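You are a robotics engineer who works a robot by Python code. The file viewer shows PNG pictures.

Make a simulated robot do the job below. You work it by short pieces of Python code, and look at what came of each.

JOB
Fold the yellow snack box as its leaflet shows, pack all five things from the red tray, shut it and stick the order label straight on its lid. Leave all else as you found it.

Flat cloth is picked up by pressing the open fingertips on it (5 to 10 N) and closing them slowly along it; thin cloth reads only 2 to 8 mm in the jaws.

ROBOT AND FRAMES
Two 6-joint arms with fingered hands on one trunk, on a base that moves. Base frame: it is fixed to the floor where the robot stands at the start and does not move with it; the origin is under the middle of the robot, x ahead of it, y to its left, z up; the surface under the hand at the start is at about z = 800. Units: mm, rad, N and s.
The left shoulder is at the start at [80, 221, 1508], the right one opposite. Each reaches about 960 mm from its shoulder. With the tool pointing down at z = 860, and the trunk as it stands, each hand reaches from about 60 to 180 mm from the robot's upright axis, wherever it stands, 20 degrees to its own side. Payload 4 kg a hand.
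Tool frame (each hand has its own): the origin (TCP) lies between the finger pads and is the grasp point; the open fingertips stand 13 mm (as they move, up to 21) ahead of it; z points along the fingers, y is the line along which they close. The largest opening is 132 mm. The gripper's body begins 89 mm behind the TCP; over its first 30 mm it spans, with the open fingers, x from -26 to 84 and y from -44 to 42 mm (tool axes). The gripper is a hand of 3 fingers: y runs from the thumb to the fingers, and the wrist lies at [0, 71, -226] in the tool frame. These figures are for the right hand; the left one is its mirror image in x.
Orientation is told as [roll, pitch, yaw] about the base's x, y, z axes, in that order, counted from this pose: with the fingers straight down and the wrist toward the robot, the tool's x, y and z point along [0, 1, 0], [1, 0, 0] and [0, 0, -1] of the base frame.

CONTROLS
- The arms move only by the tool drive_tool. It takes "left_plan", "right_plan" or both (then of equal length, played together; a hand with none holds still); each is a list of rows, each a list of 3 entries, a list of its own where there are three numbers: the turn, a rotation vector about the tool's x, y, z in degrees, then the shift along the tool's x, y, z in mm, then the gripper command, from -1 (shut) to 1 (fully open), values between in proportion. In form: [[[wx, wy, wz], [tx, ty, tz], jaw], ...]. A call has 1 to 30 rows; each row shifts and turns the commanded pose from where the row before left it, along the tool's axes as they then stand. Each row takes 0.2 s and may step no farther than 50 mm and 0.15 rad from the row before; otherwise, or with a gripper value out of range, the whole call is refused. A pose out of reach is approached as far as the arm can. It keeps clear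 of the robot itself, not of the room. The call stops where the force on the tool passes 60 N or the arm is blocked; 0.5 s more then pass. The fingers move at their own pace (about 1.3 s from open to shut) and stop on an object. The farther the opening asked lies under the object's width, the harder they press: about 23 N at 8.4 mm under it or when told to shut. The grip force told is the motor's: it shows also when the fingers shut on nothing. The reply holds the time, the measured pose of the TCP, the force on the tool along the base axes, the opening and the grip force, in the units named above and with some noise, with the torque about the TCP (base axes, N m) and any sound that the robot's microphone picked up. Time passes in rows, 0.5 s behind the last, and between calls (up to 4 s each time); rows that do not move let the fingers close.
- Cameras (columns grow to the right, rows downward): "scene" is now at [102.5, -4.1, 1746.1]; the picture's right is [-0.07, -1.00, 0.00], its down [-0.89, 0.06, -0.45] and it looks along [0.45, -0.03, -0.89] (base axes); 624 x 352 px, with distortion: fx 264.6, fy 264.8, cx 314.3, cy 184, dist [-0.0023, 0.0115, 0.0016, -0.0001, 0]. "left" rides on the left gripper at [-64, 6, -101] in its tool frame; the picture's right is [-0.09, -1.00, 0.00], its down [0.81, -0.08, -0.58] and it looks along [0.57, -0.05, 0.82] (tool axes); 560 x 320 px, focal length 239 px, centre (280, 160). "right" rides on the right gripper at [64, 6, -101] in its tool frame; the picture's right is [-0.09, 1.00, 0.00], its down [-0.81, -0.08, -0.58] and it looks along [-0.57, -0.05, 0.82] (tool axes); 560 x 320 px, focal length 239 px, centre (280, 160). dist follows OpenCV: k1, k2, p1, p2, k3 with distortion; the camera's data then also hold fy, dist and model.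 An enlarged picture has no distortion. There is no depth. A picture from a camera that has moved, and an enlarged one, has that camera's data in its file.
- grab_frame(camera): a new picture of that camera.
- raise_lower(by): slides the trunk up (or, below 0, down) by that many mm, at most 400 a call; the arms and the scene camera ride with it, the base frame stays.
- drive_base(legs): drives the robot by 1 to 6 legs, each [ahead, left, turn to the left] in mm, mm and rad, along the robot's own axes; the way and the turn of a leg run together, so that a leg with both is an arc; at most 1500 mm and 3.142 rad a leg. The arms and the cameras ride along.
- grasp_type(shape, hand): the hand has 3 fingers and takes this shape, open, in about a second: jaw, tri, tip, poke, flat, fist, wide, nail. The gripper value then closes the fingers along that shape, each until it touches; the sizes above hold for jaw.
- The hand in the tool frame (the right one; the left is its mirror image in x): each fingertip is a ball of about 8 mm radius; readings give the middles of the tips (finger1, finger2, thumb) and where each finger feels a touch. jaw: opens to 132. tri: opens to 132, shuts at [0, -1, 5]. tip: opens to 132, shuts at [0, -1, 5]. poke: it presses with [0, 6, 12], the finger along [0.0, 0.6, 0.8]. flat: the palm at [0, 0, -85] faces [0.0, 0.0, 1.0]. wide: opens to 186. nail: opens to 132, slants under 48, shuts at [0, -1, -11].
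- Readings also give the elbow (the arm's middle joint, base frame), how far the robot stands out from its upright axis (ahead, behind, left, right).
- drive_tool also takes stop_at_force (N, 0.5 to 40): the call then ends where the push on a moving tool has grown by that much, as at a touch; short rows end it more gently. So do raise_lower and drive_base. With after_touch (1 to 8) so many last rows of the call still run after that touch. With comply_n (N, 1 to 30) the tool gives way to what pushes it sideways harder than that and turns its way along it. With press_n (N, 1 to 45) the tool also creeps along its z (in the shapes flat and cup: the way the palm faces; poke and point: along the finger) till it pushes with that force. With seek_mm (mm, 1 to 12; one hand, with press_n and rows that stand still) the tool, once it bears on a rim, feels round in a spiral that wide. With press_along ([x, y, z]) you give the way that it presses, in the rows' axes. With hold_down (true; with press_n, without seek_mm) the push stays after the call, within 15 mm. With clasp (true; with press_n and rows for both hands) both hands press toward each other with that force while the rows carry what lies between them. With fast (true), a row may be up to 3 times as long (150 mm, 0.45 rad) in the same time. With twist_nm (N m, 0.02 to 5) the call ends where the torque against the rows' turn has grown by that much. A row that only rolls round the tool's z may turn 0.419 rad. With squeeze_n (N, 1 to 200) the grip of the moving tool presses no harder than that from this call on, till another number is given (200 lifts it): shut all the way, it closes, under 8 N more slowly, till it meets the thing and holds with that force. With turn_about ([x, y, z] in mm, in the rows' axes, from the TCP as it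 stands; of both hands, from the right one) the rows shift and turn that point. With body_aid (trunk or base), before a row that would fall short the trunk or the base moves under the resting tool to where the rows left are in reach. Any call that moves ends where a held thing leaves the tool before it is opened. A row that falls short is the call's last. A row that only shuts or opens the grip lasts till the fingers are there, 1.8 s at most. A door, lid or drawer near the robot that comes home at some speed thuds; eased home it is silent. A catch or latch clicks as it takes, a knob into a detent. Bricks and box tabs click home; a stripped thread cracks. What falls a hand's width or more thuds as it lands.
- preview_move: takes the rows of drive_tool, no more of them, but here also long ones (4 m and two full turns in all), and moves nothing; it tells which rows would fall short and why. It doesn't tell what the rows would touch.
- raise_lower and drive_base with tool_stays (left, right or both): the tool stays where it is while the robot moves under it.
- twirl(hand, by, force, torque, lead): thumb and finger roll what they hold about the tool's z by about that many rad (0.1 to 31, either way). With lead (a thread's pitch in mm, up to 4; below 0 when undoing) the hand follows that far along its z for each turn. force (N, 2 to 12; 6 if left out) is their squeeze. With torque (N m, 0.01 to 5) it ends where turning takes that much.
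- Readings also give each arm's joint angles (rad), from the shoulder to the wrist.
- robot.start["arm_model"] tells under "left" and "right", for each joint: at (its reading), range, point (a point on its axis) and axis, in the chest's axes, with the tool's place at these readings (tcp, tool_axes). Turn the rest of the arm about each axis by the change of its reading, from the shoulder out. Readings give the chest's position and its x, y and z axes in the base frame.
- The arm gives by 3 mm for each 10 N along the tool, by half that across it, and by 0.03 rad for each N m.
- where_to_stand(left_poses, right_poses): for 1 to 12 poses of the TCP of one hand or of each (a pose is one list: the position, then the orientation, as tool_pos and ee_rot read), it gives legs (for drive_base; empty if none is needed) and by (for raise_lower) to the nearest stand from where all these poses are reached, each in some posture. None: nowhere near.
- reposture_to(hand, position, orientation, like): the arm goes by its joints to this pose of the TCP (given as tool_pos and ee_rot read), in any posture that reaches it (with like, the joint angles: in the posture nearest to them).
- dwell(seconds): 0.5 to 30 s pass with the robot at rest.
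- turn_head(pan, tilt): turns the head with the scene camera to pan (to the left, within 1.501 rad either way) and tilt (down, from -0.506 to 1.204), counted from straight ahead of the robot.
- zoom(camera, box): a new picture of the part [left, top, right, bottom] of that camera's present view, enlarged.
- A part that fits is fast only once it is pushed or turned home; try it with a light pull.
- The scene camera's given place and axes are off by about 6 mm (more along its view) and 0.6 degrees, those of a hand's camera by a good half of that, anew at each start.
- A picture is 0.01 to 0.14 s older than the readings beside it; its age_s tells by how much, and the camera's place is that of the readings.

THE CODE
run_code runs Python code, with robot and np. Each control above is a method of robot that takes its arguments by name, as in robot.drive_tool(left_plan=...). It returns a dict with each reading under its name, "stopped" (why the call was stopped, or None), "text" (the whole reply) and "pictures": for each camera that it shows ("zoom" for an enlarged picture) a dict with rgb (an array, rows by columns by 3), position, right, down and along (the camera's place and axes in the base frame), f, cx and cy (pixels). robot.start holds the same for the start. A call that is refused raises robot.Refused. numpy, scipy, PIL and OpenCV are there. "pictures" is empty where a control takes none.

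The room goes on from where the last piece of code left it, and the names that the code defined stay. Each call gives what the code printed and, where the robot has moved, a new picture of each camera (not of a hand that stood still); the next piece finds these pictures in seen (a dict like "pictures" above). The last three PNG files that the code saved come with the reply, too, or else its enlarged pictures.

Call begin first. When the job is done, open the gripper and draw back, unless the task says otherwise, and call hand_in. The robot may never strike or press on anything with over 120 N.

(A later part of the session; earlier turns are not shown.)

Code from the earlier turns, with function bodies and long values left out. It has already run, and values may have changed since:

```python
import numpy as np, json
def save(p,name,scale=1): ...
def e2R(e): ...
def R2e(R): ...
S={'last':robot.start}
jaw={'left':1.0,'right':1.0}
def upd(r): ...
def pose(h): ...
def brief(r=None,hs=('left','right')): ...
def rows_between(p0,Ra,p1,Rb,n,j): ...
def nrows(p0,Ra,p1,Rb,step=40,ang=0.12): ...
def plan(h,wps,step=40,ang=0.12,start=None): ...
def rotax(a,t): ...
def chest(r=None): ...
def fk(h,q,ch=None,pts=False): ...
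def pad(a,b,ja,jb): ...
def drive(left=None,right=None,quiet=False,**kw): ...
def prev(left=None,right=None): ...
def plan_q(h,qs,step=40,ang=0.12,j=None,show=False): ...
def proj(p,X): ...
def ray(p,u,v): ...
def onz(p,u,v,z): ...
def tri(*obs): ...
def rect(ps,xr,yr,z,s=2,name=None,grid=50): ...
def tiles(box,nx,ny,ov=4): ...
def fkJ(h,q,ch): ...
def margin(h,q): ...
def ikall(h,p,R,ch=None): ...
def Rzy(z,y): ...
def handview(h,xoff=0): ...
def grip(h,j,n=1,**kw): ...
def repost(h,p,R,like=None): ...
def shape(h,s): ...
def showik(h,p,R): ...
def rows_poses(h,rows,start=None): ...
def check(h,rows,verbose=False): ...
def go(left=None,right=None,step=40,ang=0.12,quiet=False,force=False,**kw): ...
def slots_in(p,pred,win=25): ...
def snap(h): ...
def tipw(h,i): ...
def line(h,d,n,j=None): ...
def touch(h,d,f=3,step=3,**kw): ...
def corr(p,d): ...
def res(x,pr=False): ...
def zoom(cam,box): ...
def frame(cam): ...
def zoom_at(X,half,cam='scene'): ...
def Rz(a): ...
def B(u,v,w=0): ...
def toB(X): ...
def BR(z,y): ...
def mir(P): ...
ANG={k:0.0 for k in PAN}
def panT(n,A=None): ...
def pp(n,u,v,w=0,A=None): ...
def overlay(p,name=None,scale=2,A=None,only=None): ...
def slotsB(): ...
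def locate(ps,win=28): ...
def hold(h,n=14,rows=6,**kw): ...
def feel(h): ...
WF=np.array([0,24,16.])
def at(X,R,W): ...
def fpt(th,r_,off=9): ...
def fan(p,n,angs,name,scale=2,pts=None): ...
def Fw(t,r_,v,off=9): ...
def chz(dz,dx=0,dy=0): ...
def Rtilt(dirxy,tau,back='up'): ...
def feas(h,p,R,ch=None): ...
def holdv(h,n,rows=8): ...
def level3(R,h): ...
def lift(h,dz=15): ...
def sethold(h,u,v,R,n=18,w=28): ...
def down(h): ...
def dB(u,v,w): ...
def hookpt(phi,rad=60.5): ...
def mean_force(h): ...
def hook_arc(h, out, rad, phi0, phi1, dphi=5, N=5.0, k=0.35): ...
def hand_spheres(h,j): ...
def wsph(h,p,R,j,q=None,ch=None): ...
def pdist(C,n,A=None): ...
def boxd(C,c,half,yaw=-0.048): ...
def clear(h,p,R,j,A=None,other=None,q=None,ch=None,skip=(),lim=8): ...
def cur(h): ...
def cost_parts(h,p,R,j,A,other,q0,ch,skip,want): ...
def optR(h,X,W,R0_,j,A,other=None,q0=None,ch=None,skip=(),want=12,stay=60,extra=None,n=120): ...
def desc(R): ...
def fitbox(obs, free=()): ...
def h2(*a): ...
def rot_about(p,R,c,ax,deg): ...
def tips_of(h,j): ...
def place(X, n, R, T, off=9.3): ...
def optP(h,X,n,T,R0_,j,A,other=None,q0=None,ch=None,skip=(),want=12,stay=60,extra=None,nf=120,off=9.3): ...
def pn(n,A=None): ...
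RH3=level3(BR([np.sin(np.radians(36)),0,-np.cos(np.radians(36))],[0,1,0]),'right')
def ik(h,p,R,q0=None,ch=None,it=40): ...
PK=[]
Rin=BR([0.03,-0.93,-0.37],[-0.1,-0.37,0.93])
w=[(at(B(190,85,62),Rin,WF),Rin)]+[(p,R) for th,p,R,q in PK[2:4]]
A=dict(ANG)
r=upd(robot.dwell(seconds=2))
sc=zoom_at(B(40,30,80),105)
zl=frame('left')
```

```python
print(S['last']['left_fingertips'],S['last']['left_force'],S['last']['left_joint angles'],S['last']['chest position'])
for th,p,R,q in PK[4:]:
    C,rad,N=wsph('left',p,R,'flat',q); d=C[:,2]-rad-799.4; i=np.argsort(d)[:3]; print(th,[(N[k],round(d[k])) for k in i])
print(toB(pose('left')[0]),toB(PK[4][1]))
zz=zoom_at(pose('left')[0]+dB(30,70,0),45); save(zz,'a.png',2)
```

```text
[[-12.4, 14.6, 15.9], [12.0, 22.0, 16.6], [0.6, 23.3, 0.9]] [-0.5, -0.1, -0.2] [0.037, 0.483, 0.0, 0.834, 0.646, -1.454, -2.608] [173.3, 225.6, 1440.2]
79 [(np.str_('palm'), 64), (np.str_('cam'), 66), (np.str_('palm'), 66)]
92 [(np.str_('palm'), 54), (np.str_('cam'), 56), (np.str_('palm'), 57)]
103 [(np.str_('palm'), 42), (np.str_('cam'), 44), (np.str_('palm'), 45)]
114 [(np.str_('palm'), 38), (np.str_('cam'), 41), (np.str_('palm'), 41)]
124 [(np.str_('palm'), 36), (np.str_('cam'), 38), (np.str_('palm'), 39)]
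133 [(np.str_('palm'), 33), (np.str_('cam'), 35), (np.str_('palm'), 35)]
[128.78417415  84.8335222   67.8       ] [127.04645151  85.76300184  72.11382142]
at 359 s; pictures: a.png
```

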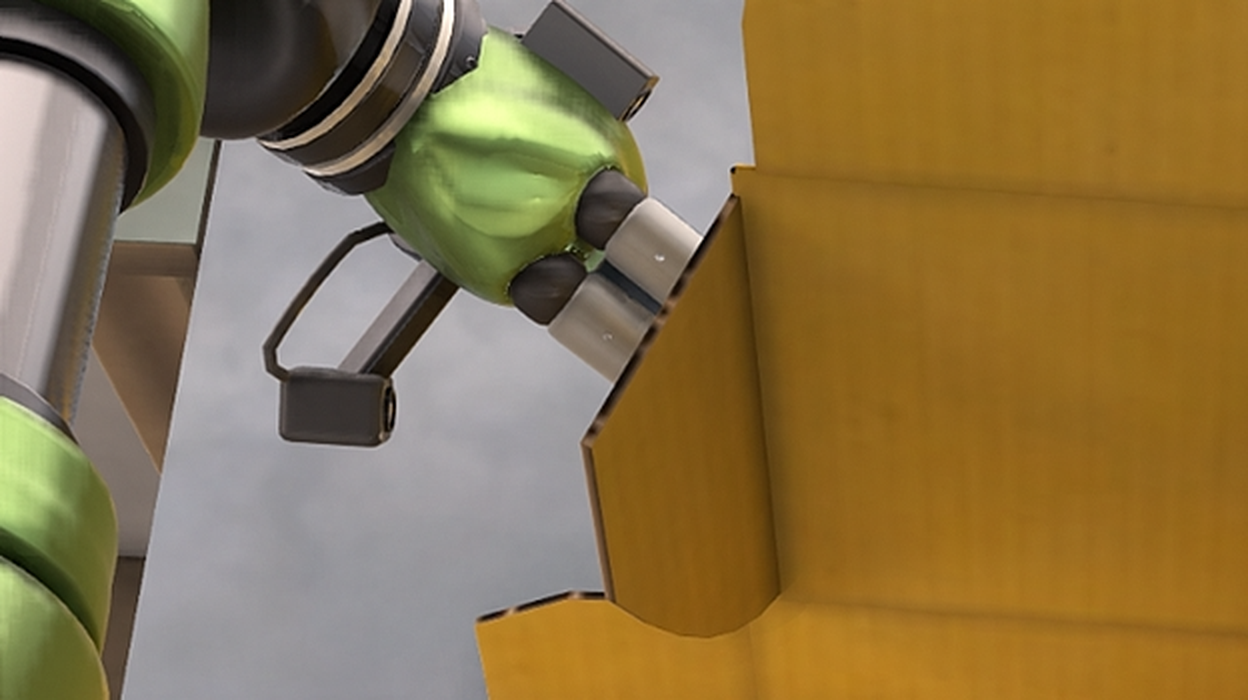

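```python
def fingers(h): return np.array(S['last'][h+'_fingertips'][:2],float)
RK=PK[5][2]
def Kpose(th,u=131,v=68,off=10):
    A=dict(ANG); A['K']=th; return place(pp('K',u,v,0,A),-pn('K',A),RK,fingers('left'),off),RK
A=dict(ANG); A['K']=72; print(clear('left',*Kpose(62),'flat',A)[1])
go(left=[(pose('left')[0]+dB(12,0,0),RK),Kpose(62)],step=10,quiet=True)
def push_seq(h,poses,lim=10,step=5):
    for k,w in enumerate(poses):
        r=go(**{h:w if isinstance(w,list) else [w]},step=step,ang=0.06,quiet=True); 
        if r['stopped']: print('STOP',r['stopped']); return False
        r=upd(robot.dwell(seconds=0.5)); F=mean_force(h); print(k,np.round(toB(pose(h)[0])),np.round(F,1),end=' | ')
        if np.linalg.norm(F)>lim: print('force high'); return False
    print(); return True
ok=push_seq('left',[[Kpose(75),Kpose(88)],[Kpose(100)],[Kpose(112)],[Kpose(122)],[Kpose(128)],[Kpose(134)]],lim=11)
A=dict(ANG); A['K']=133; A['lid']=-15
sc=zoom_at(B(0,30,80),115); overlay(sc,'a.png',A=A)
zl=frame('left'); overlay(zl,'c.png',A=A)
```

```text
{'K': (1.6, 'ftip')}
0 [108.  82.  45.] [ 1.5 -0.3 -0.4] | 1 [101.  83.  48.] [1.8 0.7 0.3] | 2 [89. 82. 50.] [ 2.  -0.1  0.3] | 3 [79. 81. 48.] [ 3.  -1.1  1.7] | 4 [74. 81. 44.] [ 3.7 -0.   1.1] | 5 [68. 82. 46.] [ 5.8 -1.6  1.9] |
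at 370 s; pictures: scene, left, a.png, c.png
```

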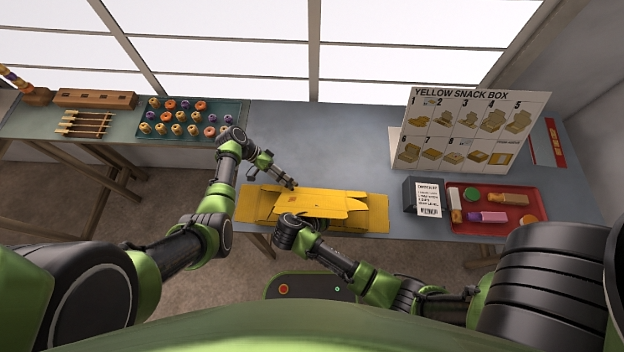

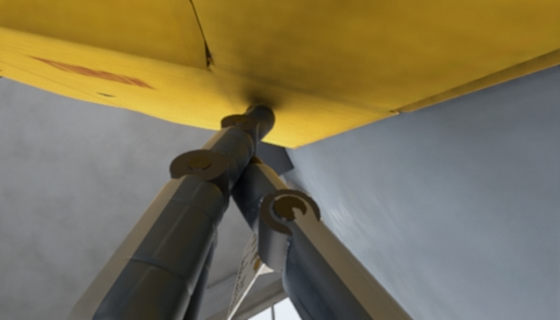

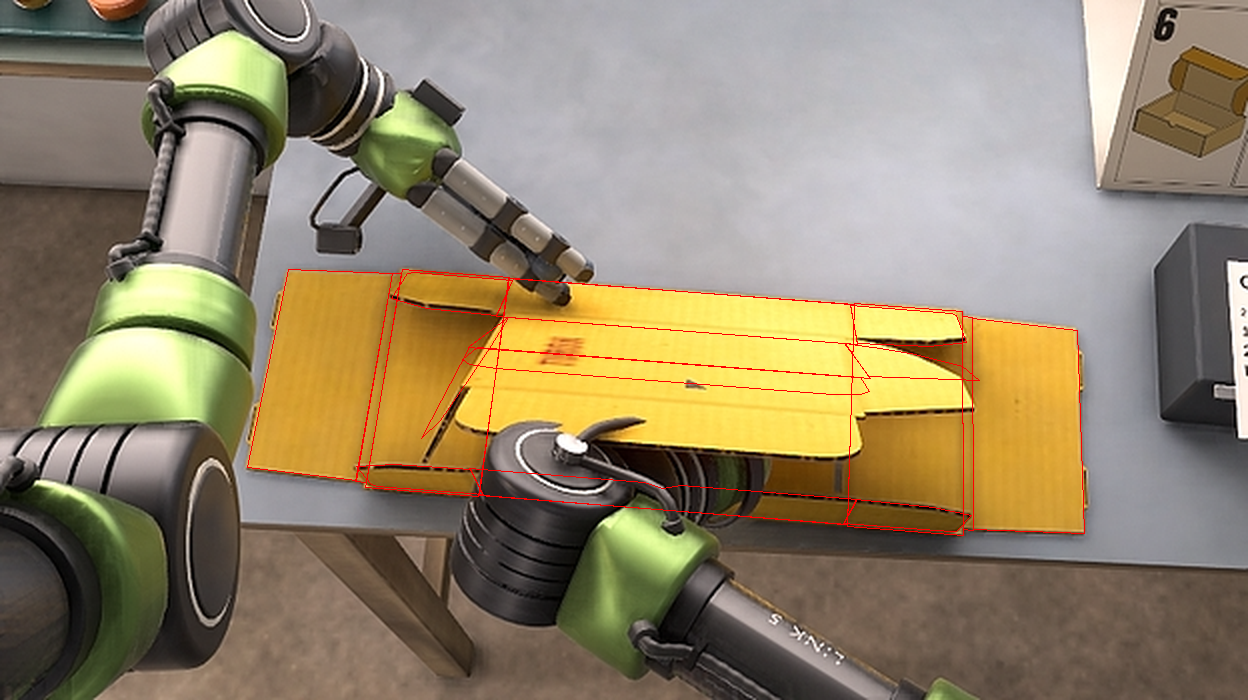

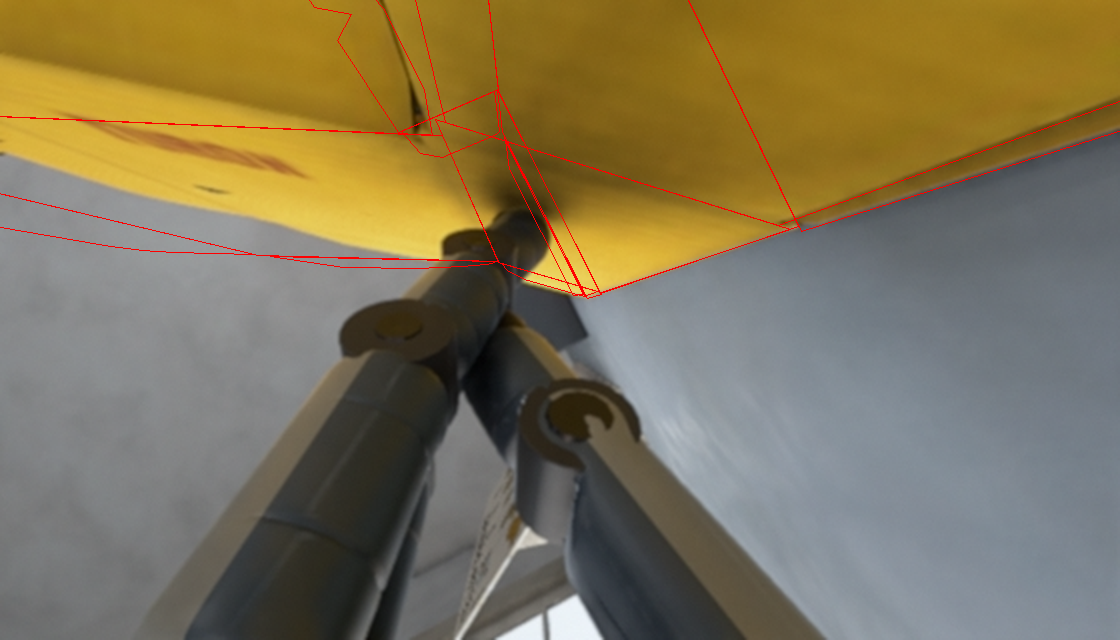

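```python
r=go(left=[Kpose(t) for t in (120,105,90,75,62)],step=6,quiet=True); r=upd(robot.dwell(seconds=3))
ANG['K']=90; ANG['lid']=0
sc=zoom_at(B(40,30,80),105); overlay(sc,'b.png')
zl=frame('left'); overlay(zl,'c.png',only=['K','eKL','lid','dL'])
```

```text
at 377 s; pictures: scene, left, b.png, c.png
```

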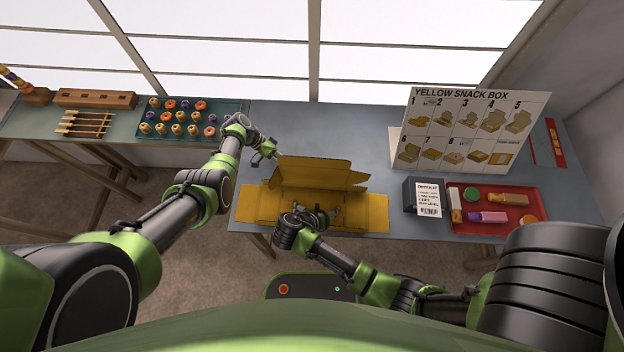

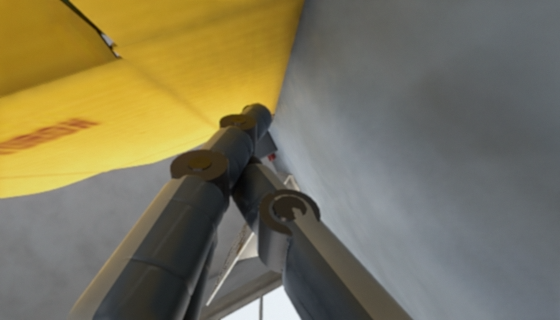

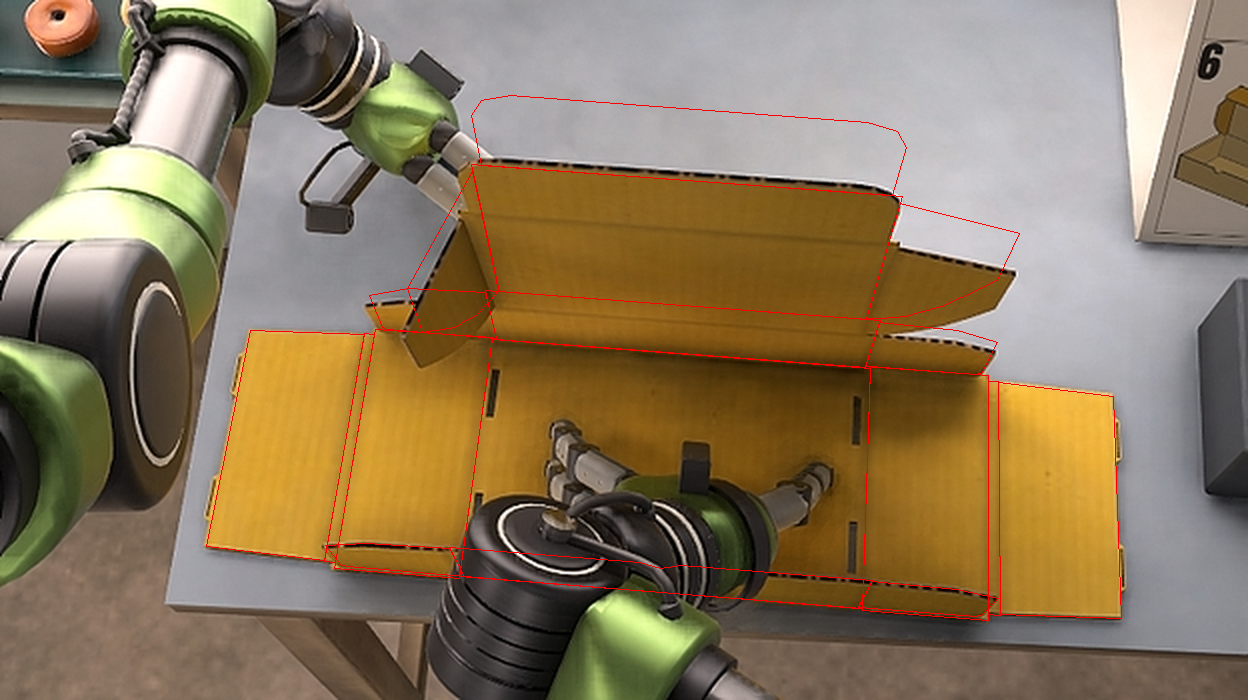

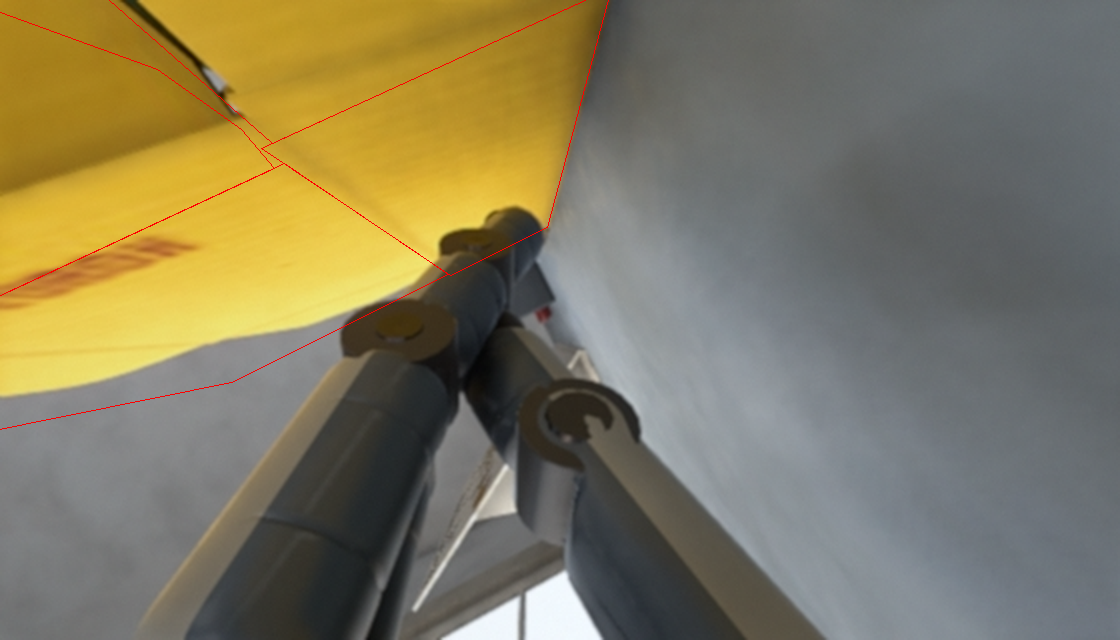

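```python
ANG['K']=96; ANG['lid']=1
def Rlean(tl,side=1): return BR([np.sin(np.radians(tl)),0,-np.cos(np.radians(tl))],[0,side,0])
lift('right',22)
r=sethold('right',-3,-30,Rlean(30),n=16,w=26)
def plan_push(h,n_,seq,R,u,v,A0=None,skipx=(),q=None,want=8,stay=60,off=9.3,verbose=True,T=None,j='flat'):
    oth=cur('right' if h=='left' else 'left'); out=[]; T=fingers(h) if T is None else T
    for k,a in enumerate(seq):
        A=dict(A0 or ANG); A.update(a if isinstance(a,dict) else {n_:a}); X=pp(n_,u[k] if np.ndim(u) else u,v[k] if np.ndim(v) else v,0,A)
        p,R,q,e,c=optP(h,X,-pn(n_,A),T,R,j,A,oth,q,skip=[(n_,['ftip','f2','ttip'])]+list(skipx),want=want,stay=stay,off=off); out.append((p,R))
        if verbose: print(a,np.round(toB(p)),desc(R),np.round(q,2),round(e,1),round(c),clear(h,p,R,j,A,oth,q)[1])
    return out
EKL=plan_push('left','eKL',[-14,0,25,50,75,100,115,128],RK,113,160,A0=dict(ANG,K=93))
sc=zoom_at(B(40,30,80),105); overlay(sc,'b.png')
```

```text
t 382.7 stopped None
  right [557.9, 187.9, 817.6] [-0.532, -0.041, 1.484] F [0.5, -2.0, 16.7] w 131.4 gf 0.0
['right_touch: [[16.3, 80.7, 11.3], -, [4.9, -83.3, 10.4]]']
-14 [116. 169.  32.] z[-0.58 -0.67 -0.46] y[-0.38 -0.27  0.88] [ 0.09  0.69  0.    0.45  0.31 -1.42 -2.62] 0.0 9 {'eKL': (-4.1, 'ftip')}
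0 [103. 175.  31.] z[-0.58 -0.67 -0.46] y[-0.38 -0.27  0.88] [ 0.11  0.6   0.    0.61  0.3  -1.49 -2.61] 0.0 0 {'eKL': (-5.3, 'ftip')}
25 [ 77. 175.  30.] z[-0.58 -0.67 -0.46] y[-0.38 -0.27  0.88] [ 0.11  0.48  0.    0.82  0.3  -1.58 -2.59] 0.0 0 {'eKL': (-6.8, 'ftip')}
50 [ 60. 168.  29.] z[-0.58 -0.67 -0.46] y[-0.38 -0.27  0.88] [ 0.11  0.41  0.    0.93  0.3  -1.61 -2.58] 0.0 0 {'eKL': (-0.5, 'ftip')}
75 [ 47. 157.  28.] z[-0.58 -0.67 -0.46] y[-0.38 -0.27  0.88] [ 0.09  0.35  0.    1.01  0.31 -1.64 -2.55] 0.0 0 {'eKL': (-0.3, 'ftip')}
100 [ 38. 140.  28.] z[-0.58 -0.67 -0.46] y[-0.38 -0.27  0.88] [ 0.06  0.31  0.    1.07  0.31 -1.64 -2.52] 0.0 0 {'eKL': (-0.1, 'ftip')}
115 [ 36. 127.  28.] z[-0.58 -0.67 -0.46] y[-0.38 -0.27  0.88] [ 0.03  0.3   0.    1.08  0.32 -1.64 -2.49] 0.0 0 {'eKL': (-0.0, 'ftip')}
128 [ 37. 116.  27.] z[-0.54 -0.73 -0.42] y[-0.37 -0.25  0.9 ] [ 0.04  0.28  0.    1.09  0.38 -1.61 -2.45] 0.0 0 {'eKL': (0.1, 'ftip'), 'dL': (4.0, 'f1')}
at 383 s; pictures: scene, right, b.png
```

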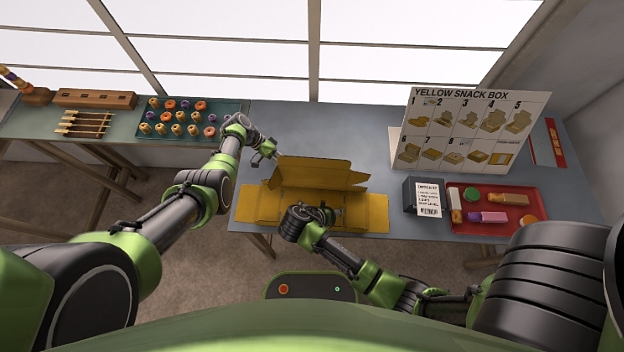

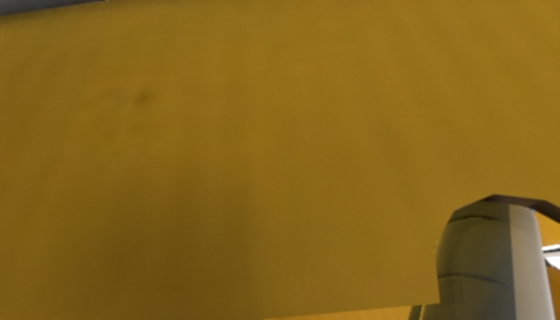

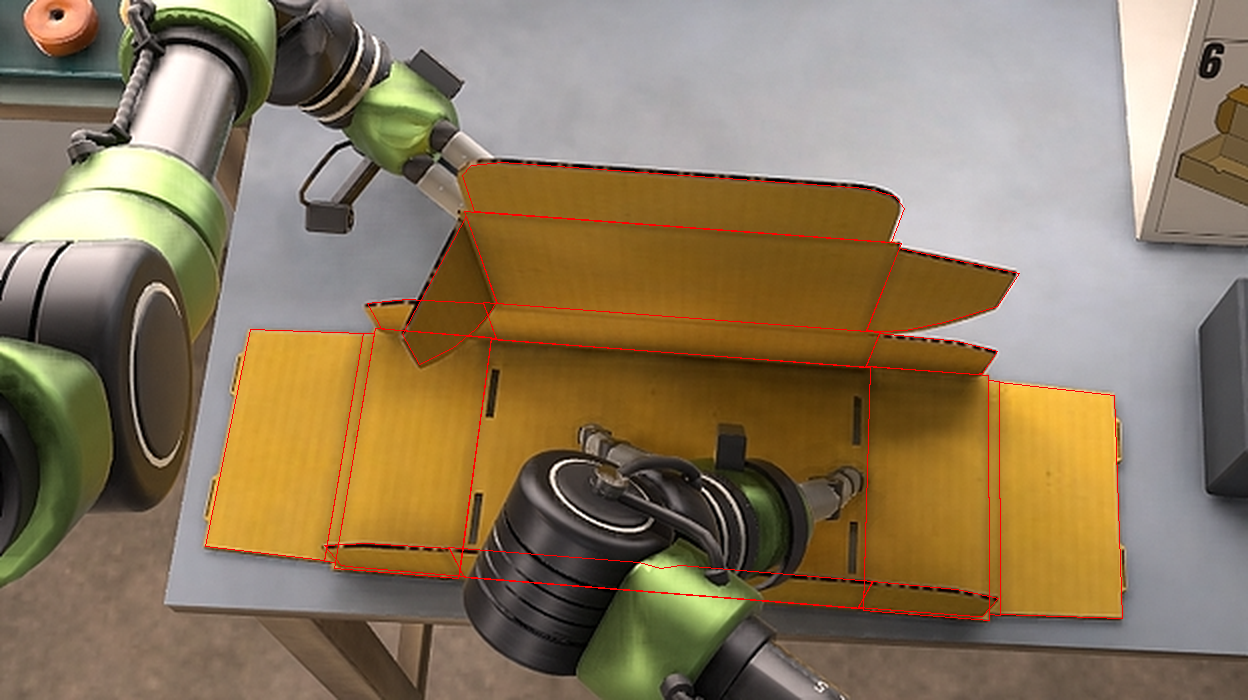

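```python
def path_clear(h,wps,j,A=None,skip=(),step=15):
    j0=dict(jaw); rows=plan(h,wps,step,0.1); jaw.update(j0); oth=cur('right' if h=='left' else 'left'); q=np.array(S['last'][h+'_joint angles']); worst={}
    for p,R in rows_poses(h,rows):
        q,e=ik(h,p,R,q)
        if e>1: worst['ik']=(-round(float(e),1),'')
        for k,v in clear(h,p,R,j,A,oth,q,skip=skip)[1].items():
            if k not in worst or v[0]<worst[k][0]: worst[k]=v
    return worst
def sgo(h,wps,j=None,A=None,skip=(),tol=2,**kw):
    j=j if j is not None else ('flat' if S['last'][h+'_shape']=='flat' else jaw[h])
    w=path_clear(h,wps,j,A,skip)
    if w and min(v[0] for v in w.values())<tol: raise RuntimeError('not clear %s'%w)
    return go(**{h:wps},**kw)
Rk2=BR([0.5,-0.75,-0.43],[0.2,-0.3,0.9]); q=None; KB=[]
for th in (108,96,85,74,68):
    A=dict(ANG,K=th if th<96 else 96); A2=dict(ANG,K=th)
    p,Rk2,q,e,c=optP('left',pp('K',128,88,0,A2),pn('K',A2),fingers('left'),Rk2,'flat',A,cur('right'),q,skip=[('K',['ftip','f2'])],want=8); KB.append((p,Rk2))
    print(th,np.round(toB(p)),desc(Rk2),np.round(q,2),round(e,1),round(c),clear('left',p,Rk2,'flat',A,cur('right'),q)[1])
Rm=Rtilt((0,-1),62,'up')
w=[(at(B(112,150,50),RK,WF),RK),(at(B(105,215,60),Rm,WF),Rm),(at(B(20,215,50),KB[0][1],WF),KB[0][1]),(KB[0][0]+dB(-15,45,-8),KB[0][1]),KB[0]]
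print(path_clear('left',w,'flat'))
```

```text
108 [ 24. 105.  36.] z[ 0.47 -0.74 -0.48] y[ 0.31 -0.36  0.88] [ 0.07 -0.27  0.    1.76  0.37 -1.4  -1.16] 0.0 0 {'dL': (4.0, 'f1')}
96 [ 33. 101.  39.] z[ 0.47 -0.85 -0.24] y[ 0.42 -0.02  0.91] [ 0.21 -0.17  0.    1.54  0.69 -1.51 -1.24] 0.0 9 {'K': (-0.5, 'ftip'), 'eKL': (6.1, 'f1'), 'dL': (3.3, 'f1')}
85 [ 43. 101.  44.] z[ 0.49 -0.84 -0.23] y[0.44 0.   0.9 ] [ 0.2  -0.15  0.    1.53  0.7  -1.51 -1.2 ] 0.0 0 {'K': (-0.3, 'ftip'), 'lid': (7.5, 'ftip'), 'dL': (3.8, 'f1')}
74 [ 54. 101.  46.] z[ 0.49 -0.84 -0.23] y[0.44 0.   0.9 ] [ 0.19 -0.13  0.    1.51  0.71 -1.51 -1.19] 0.0 0 {'K': (-0.1, 'ftip'), 'lid': (5.7, 'ftip'), 'dL': (4.0, 'f1')}
68 [ 61. 101.  46.] z[ 0.49 -0.84 -0.23] y[0.44 0.   0.9 ] [ 0.18 -0.11  0.    1.49  0.71 -1.51 -1.18] 0.0 0 {'K': (0.0, 'ftip'), 'lid': (4.9, 'ftip'), 'dL': (4.2, 'f1')}
{'ik': (-7.5, ''), 'dL': (4.0, 'f1')}
at 383 s; pictures: none, as the robot has not moved
```

```python
w=[(at(B(100,100,50),RK,WF),RK),(at(B(96,170,50),RK,WF),RK),(at(B(90,215,55),Rm,WF),Rm),(at(B(45,215,52),Rm,WF),Rm),(at(B(20,200,48),KB[1][1],WF),KB[1][1]),(KB[1][0]+dB(-30,40,0),KB[1][1]),(KB[1][0]+dB(-10,0,-2),KB[1][1])]
print(path_clear('left',w,'flat'))
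sgo('left',w,step=20,quiet=True)
ok=push_seq('left',[[KB[1],KB[2]],[((KB[2][0]+KB[3][0]*2)/3,KB[3][1])]],lim=8)
go(left=[(KB[1][0]+dB(-12,0,-2),KB[1][1])],step=6,quiet=True); upd(robot.dwell(seconds=2))
ANG['K']=90
sc=zoom_at(B(40,30,80),105); overlay(sc,'b.png')
```

```text
{'ik': (-1.7, ''), 'eKL': (5.1, 'ftip')}
Traceback (most recent call last):
  File "code68", line 4, in <module>
    sgo('left',w,step=20,quiet=True)
    ~~~^^^^^^^^^^^^^^^^^^^^^^^^^^^^^
  File "code67", line 13, in sgo
    if w and min(v[0] for v in w.values())<tol: raise RuntimeError('not clear %s'%w)
                                                ^^^^^^^^^^^^^^^^^^^^^^^^^^^^^^^^^^^^
RuntimeError: not clear {'ik': (-1.7, ''), 'eKL': (5.1, 'ftip')}
at 383 s; pictures: none, as the robot has not moved
```

```python
go(left=w,step=20,force=True)
ok=push_seq('left',[[KB[1],KB[2]],[((KB[2][0]+KB[3][0]*2)/3,KB[3][1])]],lim=8)
go(left=[(KB[1][0]+dB(-12,0,-2),KB[1][1])],step=6,quiet=True); upd(robot.dwell(seconds=2))
ANG['K']=90
sc=zoom_at(B(40,30,80),105); overlay(sc,'b.png')
```

```text
t 389.3 stopped None
  left [595.0, 312.6, 837.7] [-0.968, -1.132, -0.129] F [-0.3, 0.8, 0.1] w 0.0 gf 0.2
0 [ 43. 101.  43.] [-0.6  0.4 -0.1] | 1 [ 51. 101.  46.] [-1.   0.5  0.1] |
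at 397 s; pictures: scene, left, b.png
```

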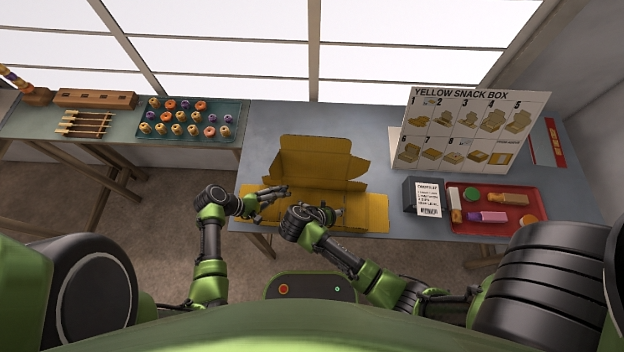

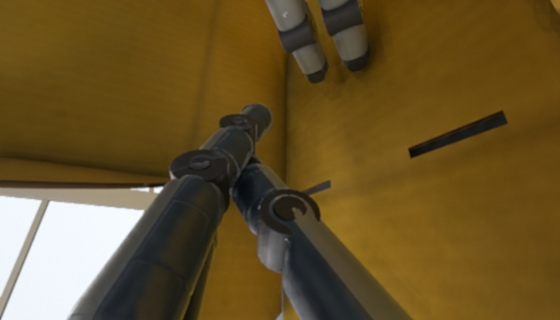

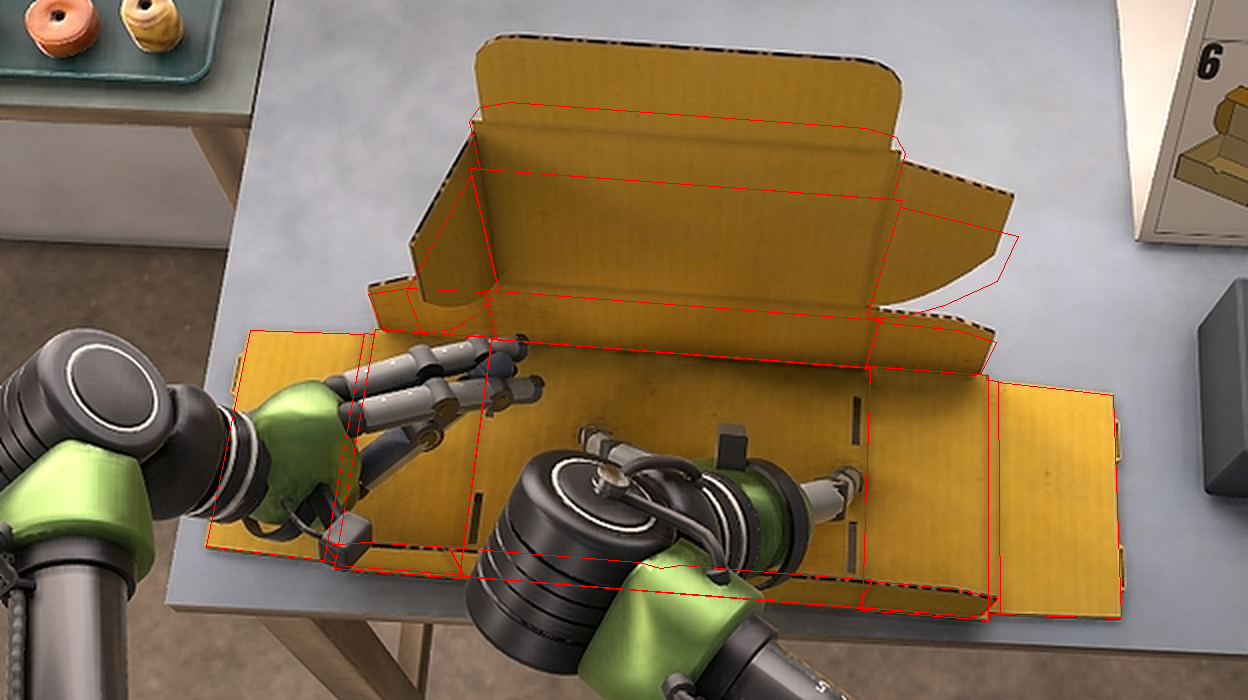

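```python
ANG['K']=84
Re=EKL[1][1]
EKL=plan_push('left','eKL',[dict(K=84,eKL=-14),dict(K=85,eKL=0),dict(K=88,eKL=25),dict(K=90,eKL=50),dict(K=90,eKL=75),dict(K=90,eKL=100),dict(K=90,eKL=114),dict(K=90,eKL=126)],Re,108,158,q=np.array([0.1,0.6,0,0.6,0.3,-1.45,-2.6]))
w=[(KB[1][0]+dB(-25,45,0),KB[1][1]),(at(B(25,205,48),KB[1][1],WF),KB[1][1]),(at(B(45,215,50),Rm,WF),Rm),(at(B(92,212,48),Rm,WF),Rm),(EKL[0][0]+dB(0,25,3),EKL[0][1]),EKL[0]]
print(path_clear('left',w,'flat'))
```

```text
{'K': 84, 'eKL': -14} [120. 170.  25.] z[-0.6  -0.56 -0.57] y[-0.27 -0.53  0.8 ] [ 0.01  0.71  0.    0.45  0.06 -1.46 -2.36] 0.0 8 {'eKL': (-3.4, 'ftip')}
{'K': 85, 'eKL': 0} [107. 176.  27.] z[-0.6  -0.57 -0.56] y[-0.25 -0.53  0.81] [ 0.03  0.64  0.    0.59  0.06 -1.54 -2.36] 0.0 0 {'eKL': (-5.1, 'ftip')}
{'K': 88, 'eKL': 25} [ 80. 176.  29.] z[-0.6  -0.57 -0.57] y[-0.25 -0.54  0.81] [ 0.03  0.49  0.    0.85  0.05 -1.65 -2.35] 0.0 0 {'eKL': (-7.5, 'ftip')}
{'K': 90, 'eKL': 50} [ 62. 170.  28.] z[-0.6  -0.57 -0.57] y[-0.25 -0.54  0.81] [ 0.03  0.42  0.    0.96  0.06 -1.7  -2.34] 0.0 0 {'eKL': (-0.9, 'ftip')}
{'K': 90, 'eKL': 75} [ 49. 160.  28.] z[-0.6  -0.57 -0.57] y[-0.25 -0.54  0.81] [ 0.01  0.37  0.    1.04  0.06 -1.72 -2.32] 0.0 0 {'eKL': (-0.6, 'ftip')}
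{'K': 90, 'eKL': 100} [ 40. 144.  28.] z[-0.6  -0.57 -0.57] y[-0.25 -0.54  0.81] [-0.02  0.33  0.    1.09  0.07 -1.74 -2.29] 0.0 0 {'eKL': (-0.5, 'ftip')}
{'K': 90, 'eKL': 114} [ 37. 133.  28.] z[-0.58 -0.6  -0.55] y[-0.24 -0.52  0.82] [-0.02  0.31  0.    1.12  0.11 -1.73 -2.26] 0.0 0 {'eKL': (-0.3, 'ftip')}
{'K': 90, 'eKL': 126} [ 36. 123.  27.] z[-0.48 -0.7  -0.53] y[-0.24 -0.48  0.84] [ 0.01  0.25  0.    1.19  0.21 -1.69 -2.22] 0.0 1 {'eKL': (-0.2, 'ftip'), 'dL': (5.9, 'f0')}
{'eKL': (3.2, 'ftip')}
at 397 s; pictures: none, as the robot has not moved
```

```python
go(left=w,step=20,force=True,quiet=True)
ok=push_seq('left',[[EKL[1],EKL[2]],[EKL[3],EKL[4]],[EKL[5],EKL[6]],[EKL[7]]],lim=6)
A=dict(ANG,K=90,eKL=126); sc=zoom_at(B(20,80,40),60); overlay(sc,'a.png',A=A)
if ok:
    go(left=[EKL[6],EKL[5],EKL[4],(EKL[4][0]+dB(-5,30,5),None)],step=8,quiet=True); upd(robot.dwell(seconds=1))
ANG.update(K=90,eKL=90); sc=zoom_at(B(20,80,40),60); overlay(sc,'b.png'); zl=frame('left'); overlay(zl,'c.png',only=['K','eKL','base'])
```

```text
0 [ 80. 175.  27.] [ 2.9 -0.3  0.6] | 1 [ 50. 161.  28.] [ 1.4  2.1 -0.3] | 2 [ 35. 133.  29.] [-0.4  1.   0.4] | 3 [ 37. 123.  26.] [-0.5  1.5  0.2] |
at 416 s; pictures: scene, left, a.png, b.png, c.png
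```

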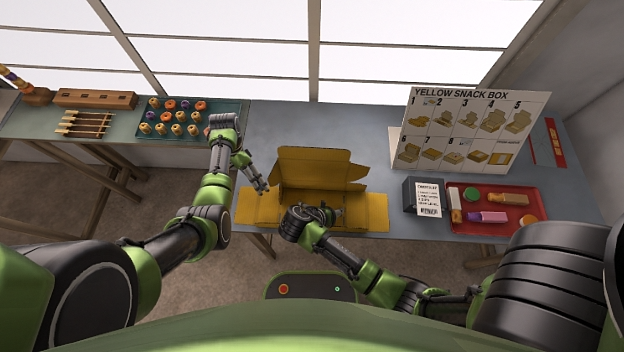

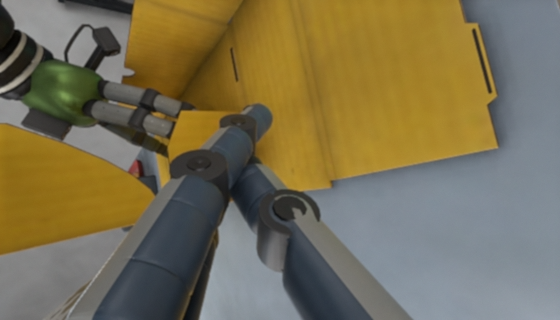

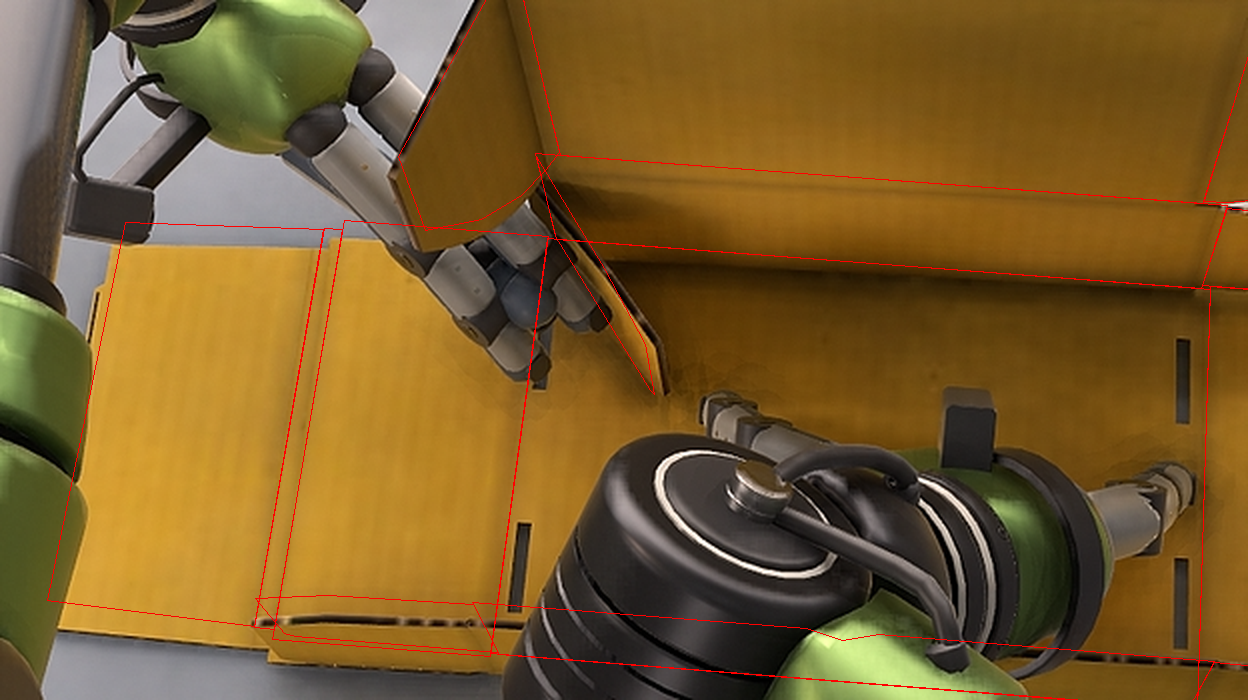

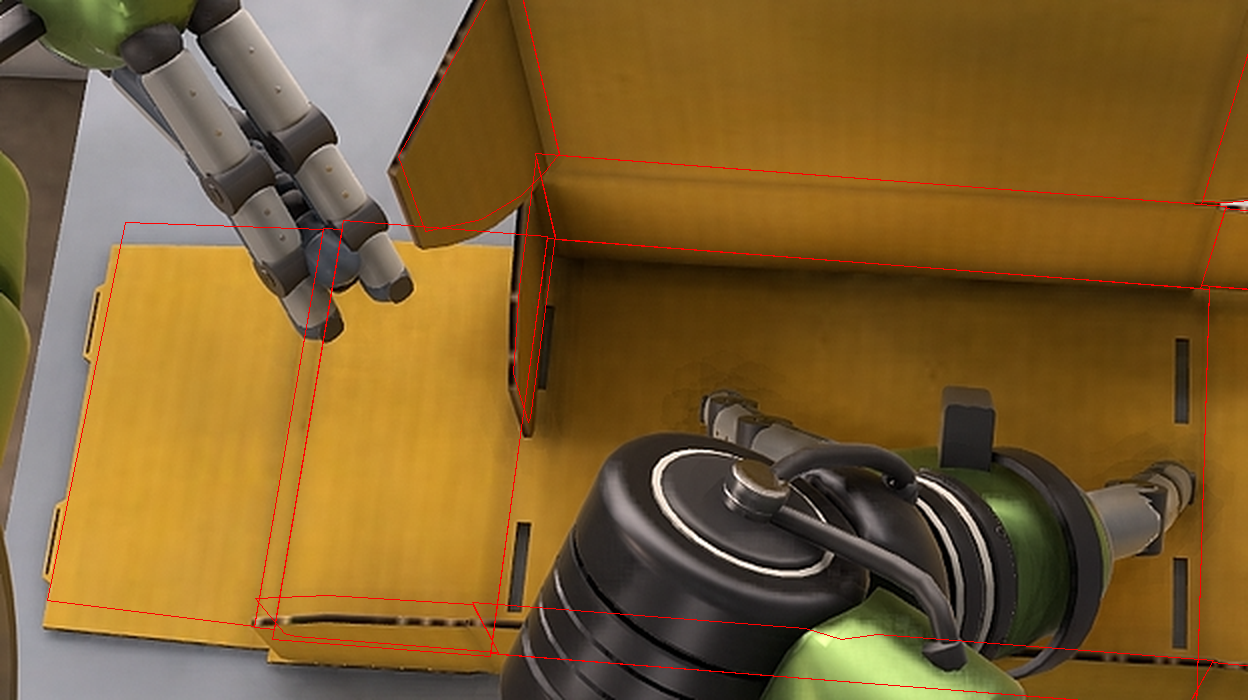

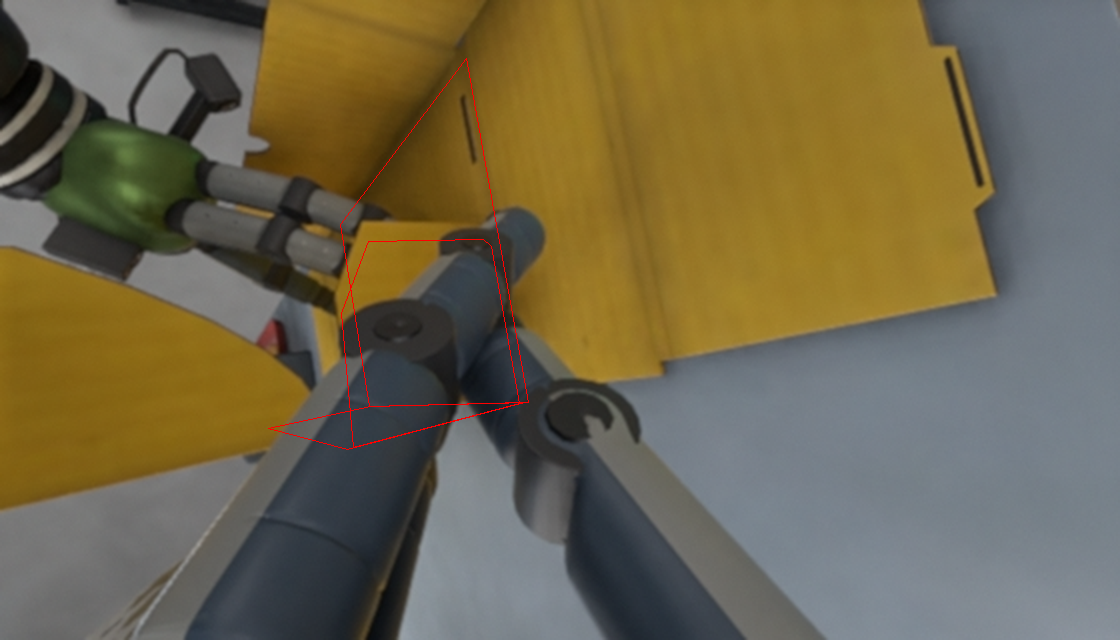

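```python
fitbox([(sc,'base',(39.1,-110),h2(1183,381)),(sc,'base',(-39.1,-110),h2(1181,604)),(sc,'base',(-39.1,110),h2(520,567)),(sc,'IL',(68.5,264),h2(110,247)),(sc,'IL',(-68.5,264),h2(44,627)),
 (sc,'K',(145,-113),h2(1228,209)),(sc,'eFL',(-127,183),h2(253,623)),(sc,'eKL',(80,183),h2(527,436))],free=('K','F','eKL'))
Rf=BR([0.55,-0.6,-0.57],[0.3,-0.5,0.8]); q=ik('left',B(-100,170,30),Rf)[0]
EFL=plan_push('left','eFL',[dict(eFL=-14),dict(eFL=0),dict(F=89,eFL=25),dict(F=90,eFL=50),dict(F=90,eFL=75),dict(F=90,eFL=100),dict(F=90,eFL=114),dict(F=90,eFL=128)],Rf,-104,158,q=q)
w=[(at(B(0,215,60),Rm,WF),Rm),(at(B(-60,225,60),EFL[0][1],WF),EFL[0][1]),(EFL[0][0]+dB(-3,55,15),EFL[0][1]),EFL[0]]
print(path_clear('left',w,'flat'))
```

```text
box [561.4 215.7] -0.0588 {'K': np.float64(90.6), 'F': np.float64(87.2), 'eKL': np.float64(90.8)} err [0.7 0.2 0.3 1.6 0.3 3.1 0.6 0.7]
{'eFL': -14} [-121.  168.   22.] z[ 0.56 -0.61 -0.57] y[ 0.3  -0.49  0.82] [ 0.48 -0.69  0.    2.02  0.27 -1.21 -1.52] 0.0 0 {'eFL': (-0.1, 'ftip')}
{'eFL': 0} [-110.  175.   22.] z[ 0.56 -0.61 -0.57] y[ 0.3  -0.49  0.82] [ 0.48 -0.65  0.    2.01  0.27 -1.23 -1.51] 0.0 0 {'eFL': (-0.3, 'ftip')}
{'F': 89, 'eFL': 25} [-86. 179.  24.] z[ 0.56 -0.61 -0.57] y[ 0.3  -0.49  0.82] [ 0.41 -0.59  0.    1.98  0.25 -1.25 -1.44] 0.0 0 {'eFL': (-0.8, 'ftip')}
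{'F': 90, 'eFL': 50} [-62. 170.  24.] z[ 0.56 -0.61 -0.57] y[ 0.3  -0.49  0.82] [ 0.3  -0.55  0.    1.96  0.24 -1.25 -1.32] 0.0 0 {'eFL': (-1.0, 'ftip')}
{'F': 90, 'eFL': 75} [-46. 152.  23.] z[ 0.56 -0.63 -0.54] y[ 0.29 -0.46  0.84] [ 0.22 -0.51  0.    1.92  0.27 -1.24 -1.25] 0.0 0 {'eFL': (-8.7, 'ftip')}
{'F': 90, 'eFL': 100} [-40. 137.  22.] z[ 0.54 -0.68 -0.5 ] y[ 0.3  -0.4   0.87] [ 0.21 -0.48  0.    1.88  0.33 -1.27 -1.25] 0.0 0 {'eFL': (-5.6, 'ftip')}
{'F': 90, 'eFL': 114} [-38. 128.  21.] z[ 0.52 -0.71 -0.48] y[ 0.31 -0.36  0.88] [ 0.2  -0.46  0.    1.85  0.37 -1.3  -1.25] 0.0 0 {'eFL': (-3.3, 'ftip')}
{'F': 90, 'eFL': 128} [-39. 118.  21.] z[ 0.49 -0.74 -0.46] y[ 0.34 -0.32  0.88] [ 0.19 -0.43  0.    1.83  0.41 -1.35 -1.25] 0.0 0 {'eFL': (-0.7, 'ftip')}
{}
at 416 s; pictures: none, as the robot has not moved
```

```python
sgo('left',w,step=25,quiet=True)
ok=push_seq('left',[[EFL[1],EFL[2]],[EFL[3],EFL[4]],[EFL[5],EFL[6]],[EFL[7]]],lim=6)
A=dict(ANG,eFL=128); sc=zoom_at(B(-20,80,40),60); overlay(sc,'a.png',A=A)
if ok:
    go(left=[EFL[6],EFL[5],EFL[4],(EFL[4][0]+dB(0,40,10),None)],step=8,quiet=True); upd(robot.dwell(seconds=1))
ANG.update(eFL=90); sc=zoom_at(B(-20,80,40),60); overlay(sc,'b.png')
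```

```text
!! off by left 98.8083080497811
!! off by left 74.17514847238819
0 [-66. 247.  48.] [-0.1  0.2 -0.1] | !! off by left 100.34851836745173
1 [-66. 247.  48.] [ 0.   0.4 -0.2] | !! off by left 124.92941442877076
2 [-66. 247.  48.] [0.6 0.1 0.3] | !! off by left 134.61511861740527
3 [-66. 247.  48.] [0.1 0.4 0.1] | 
!! off by left 60.535740933545206
at 424 s; pictures: scene, left, a.png, b.png
```

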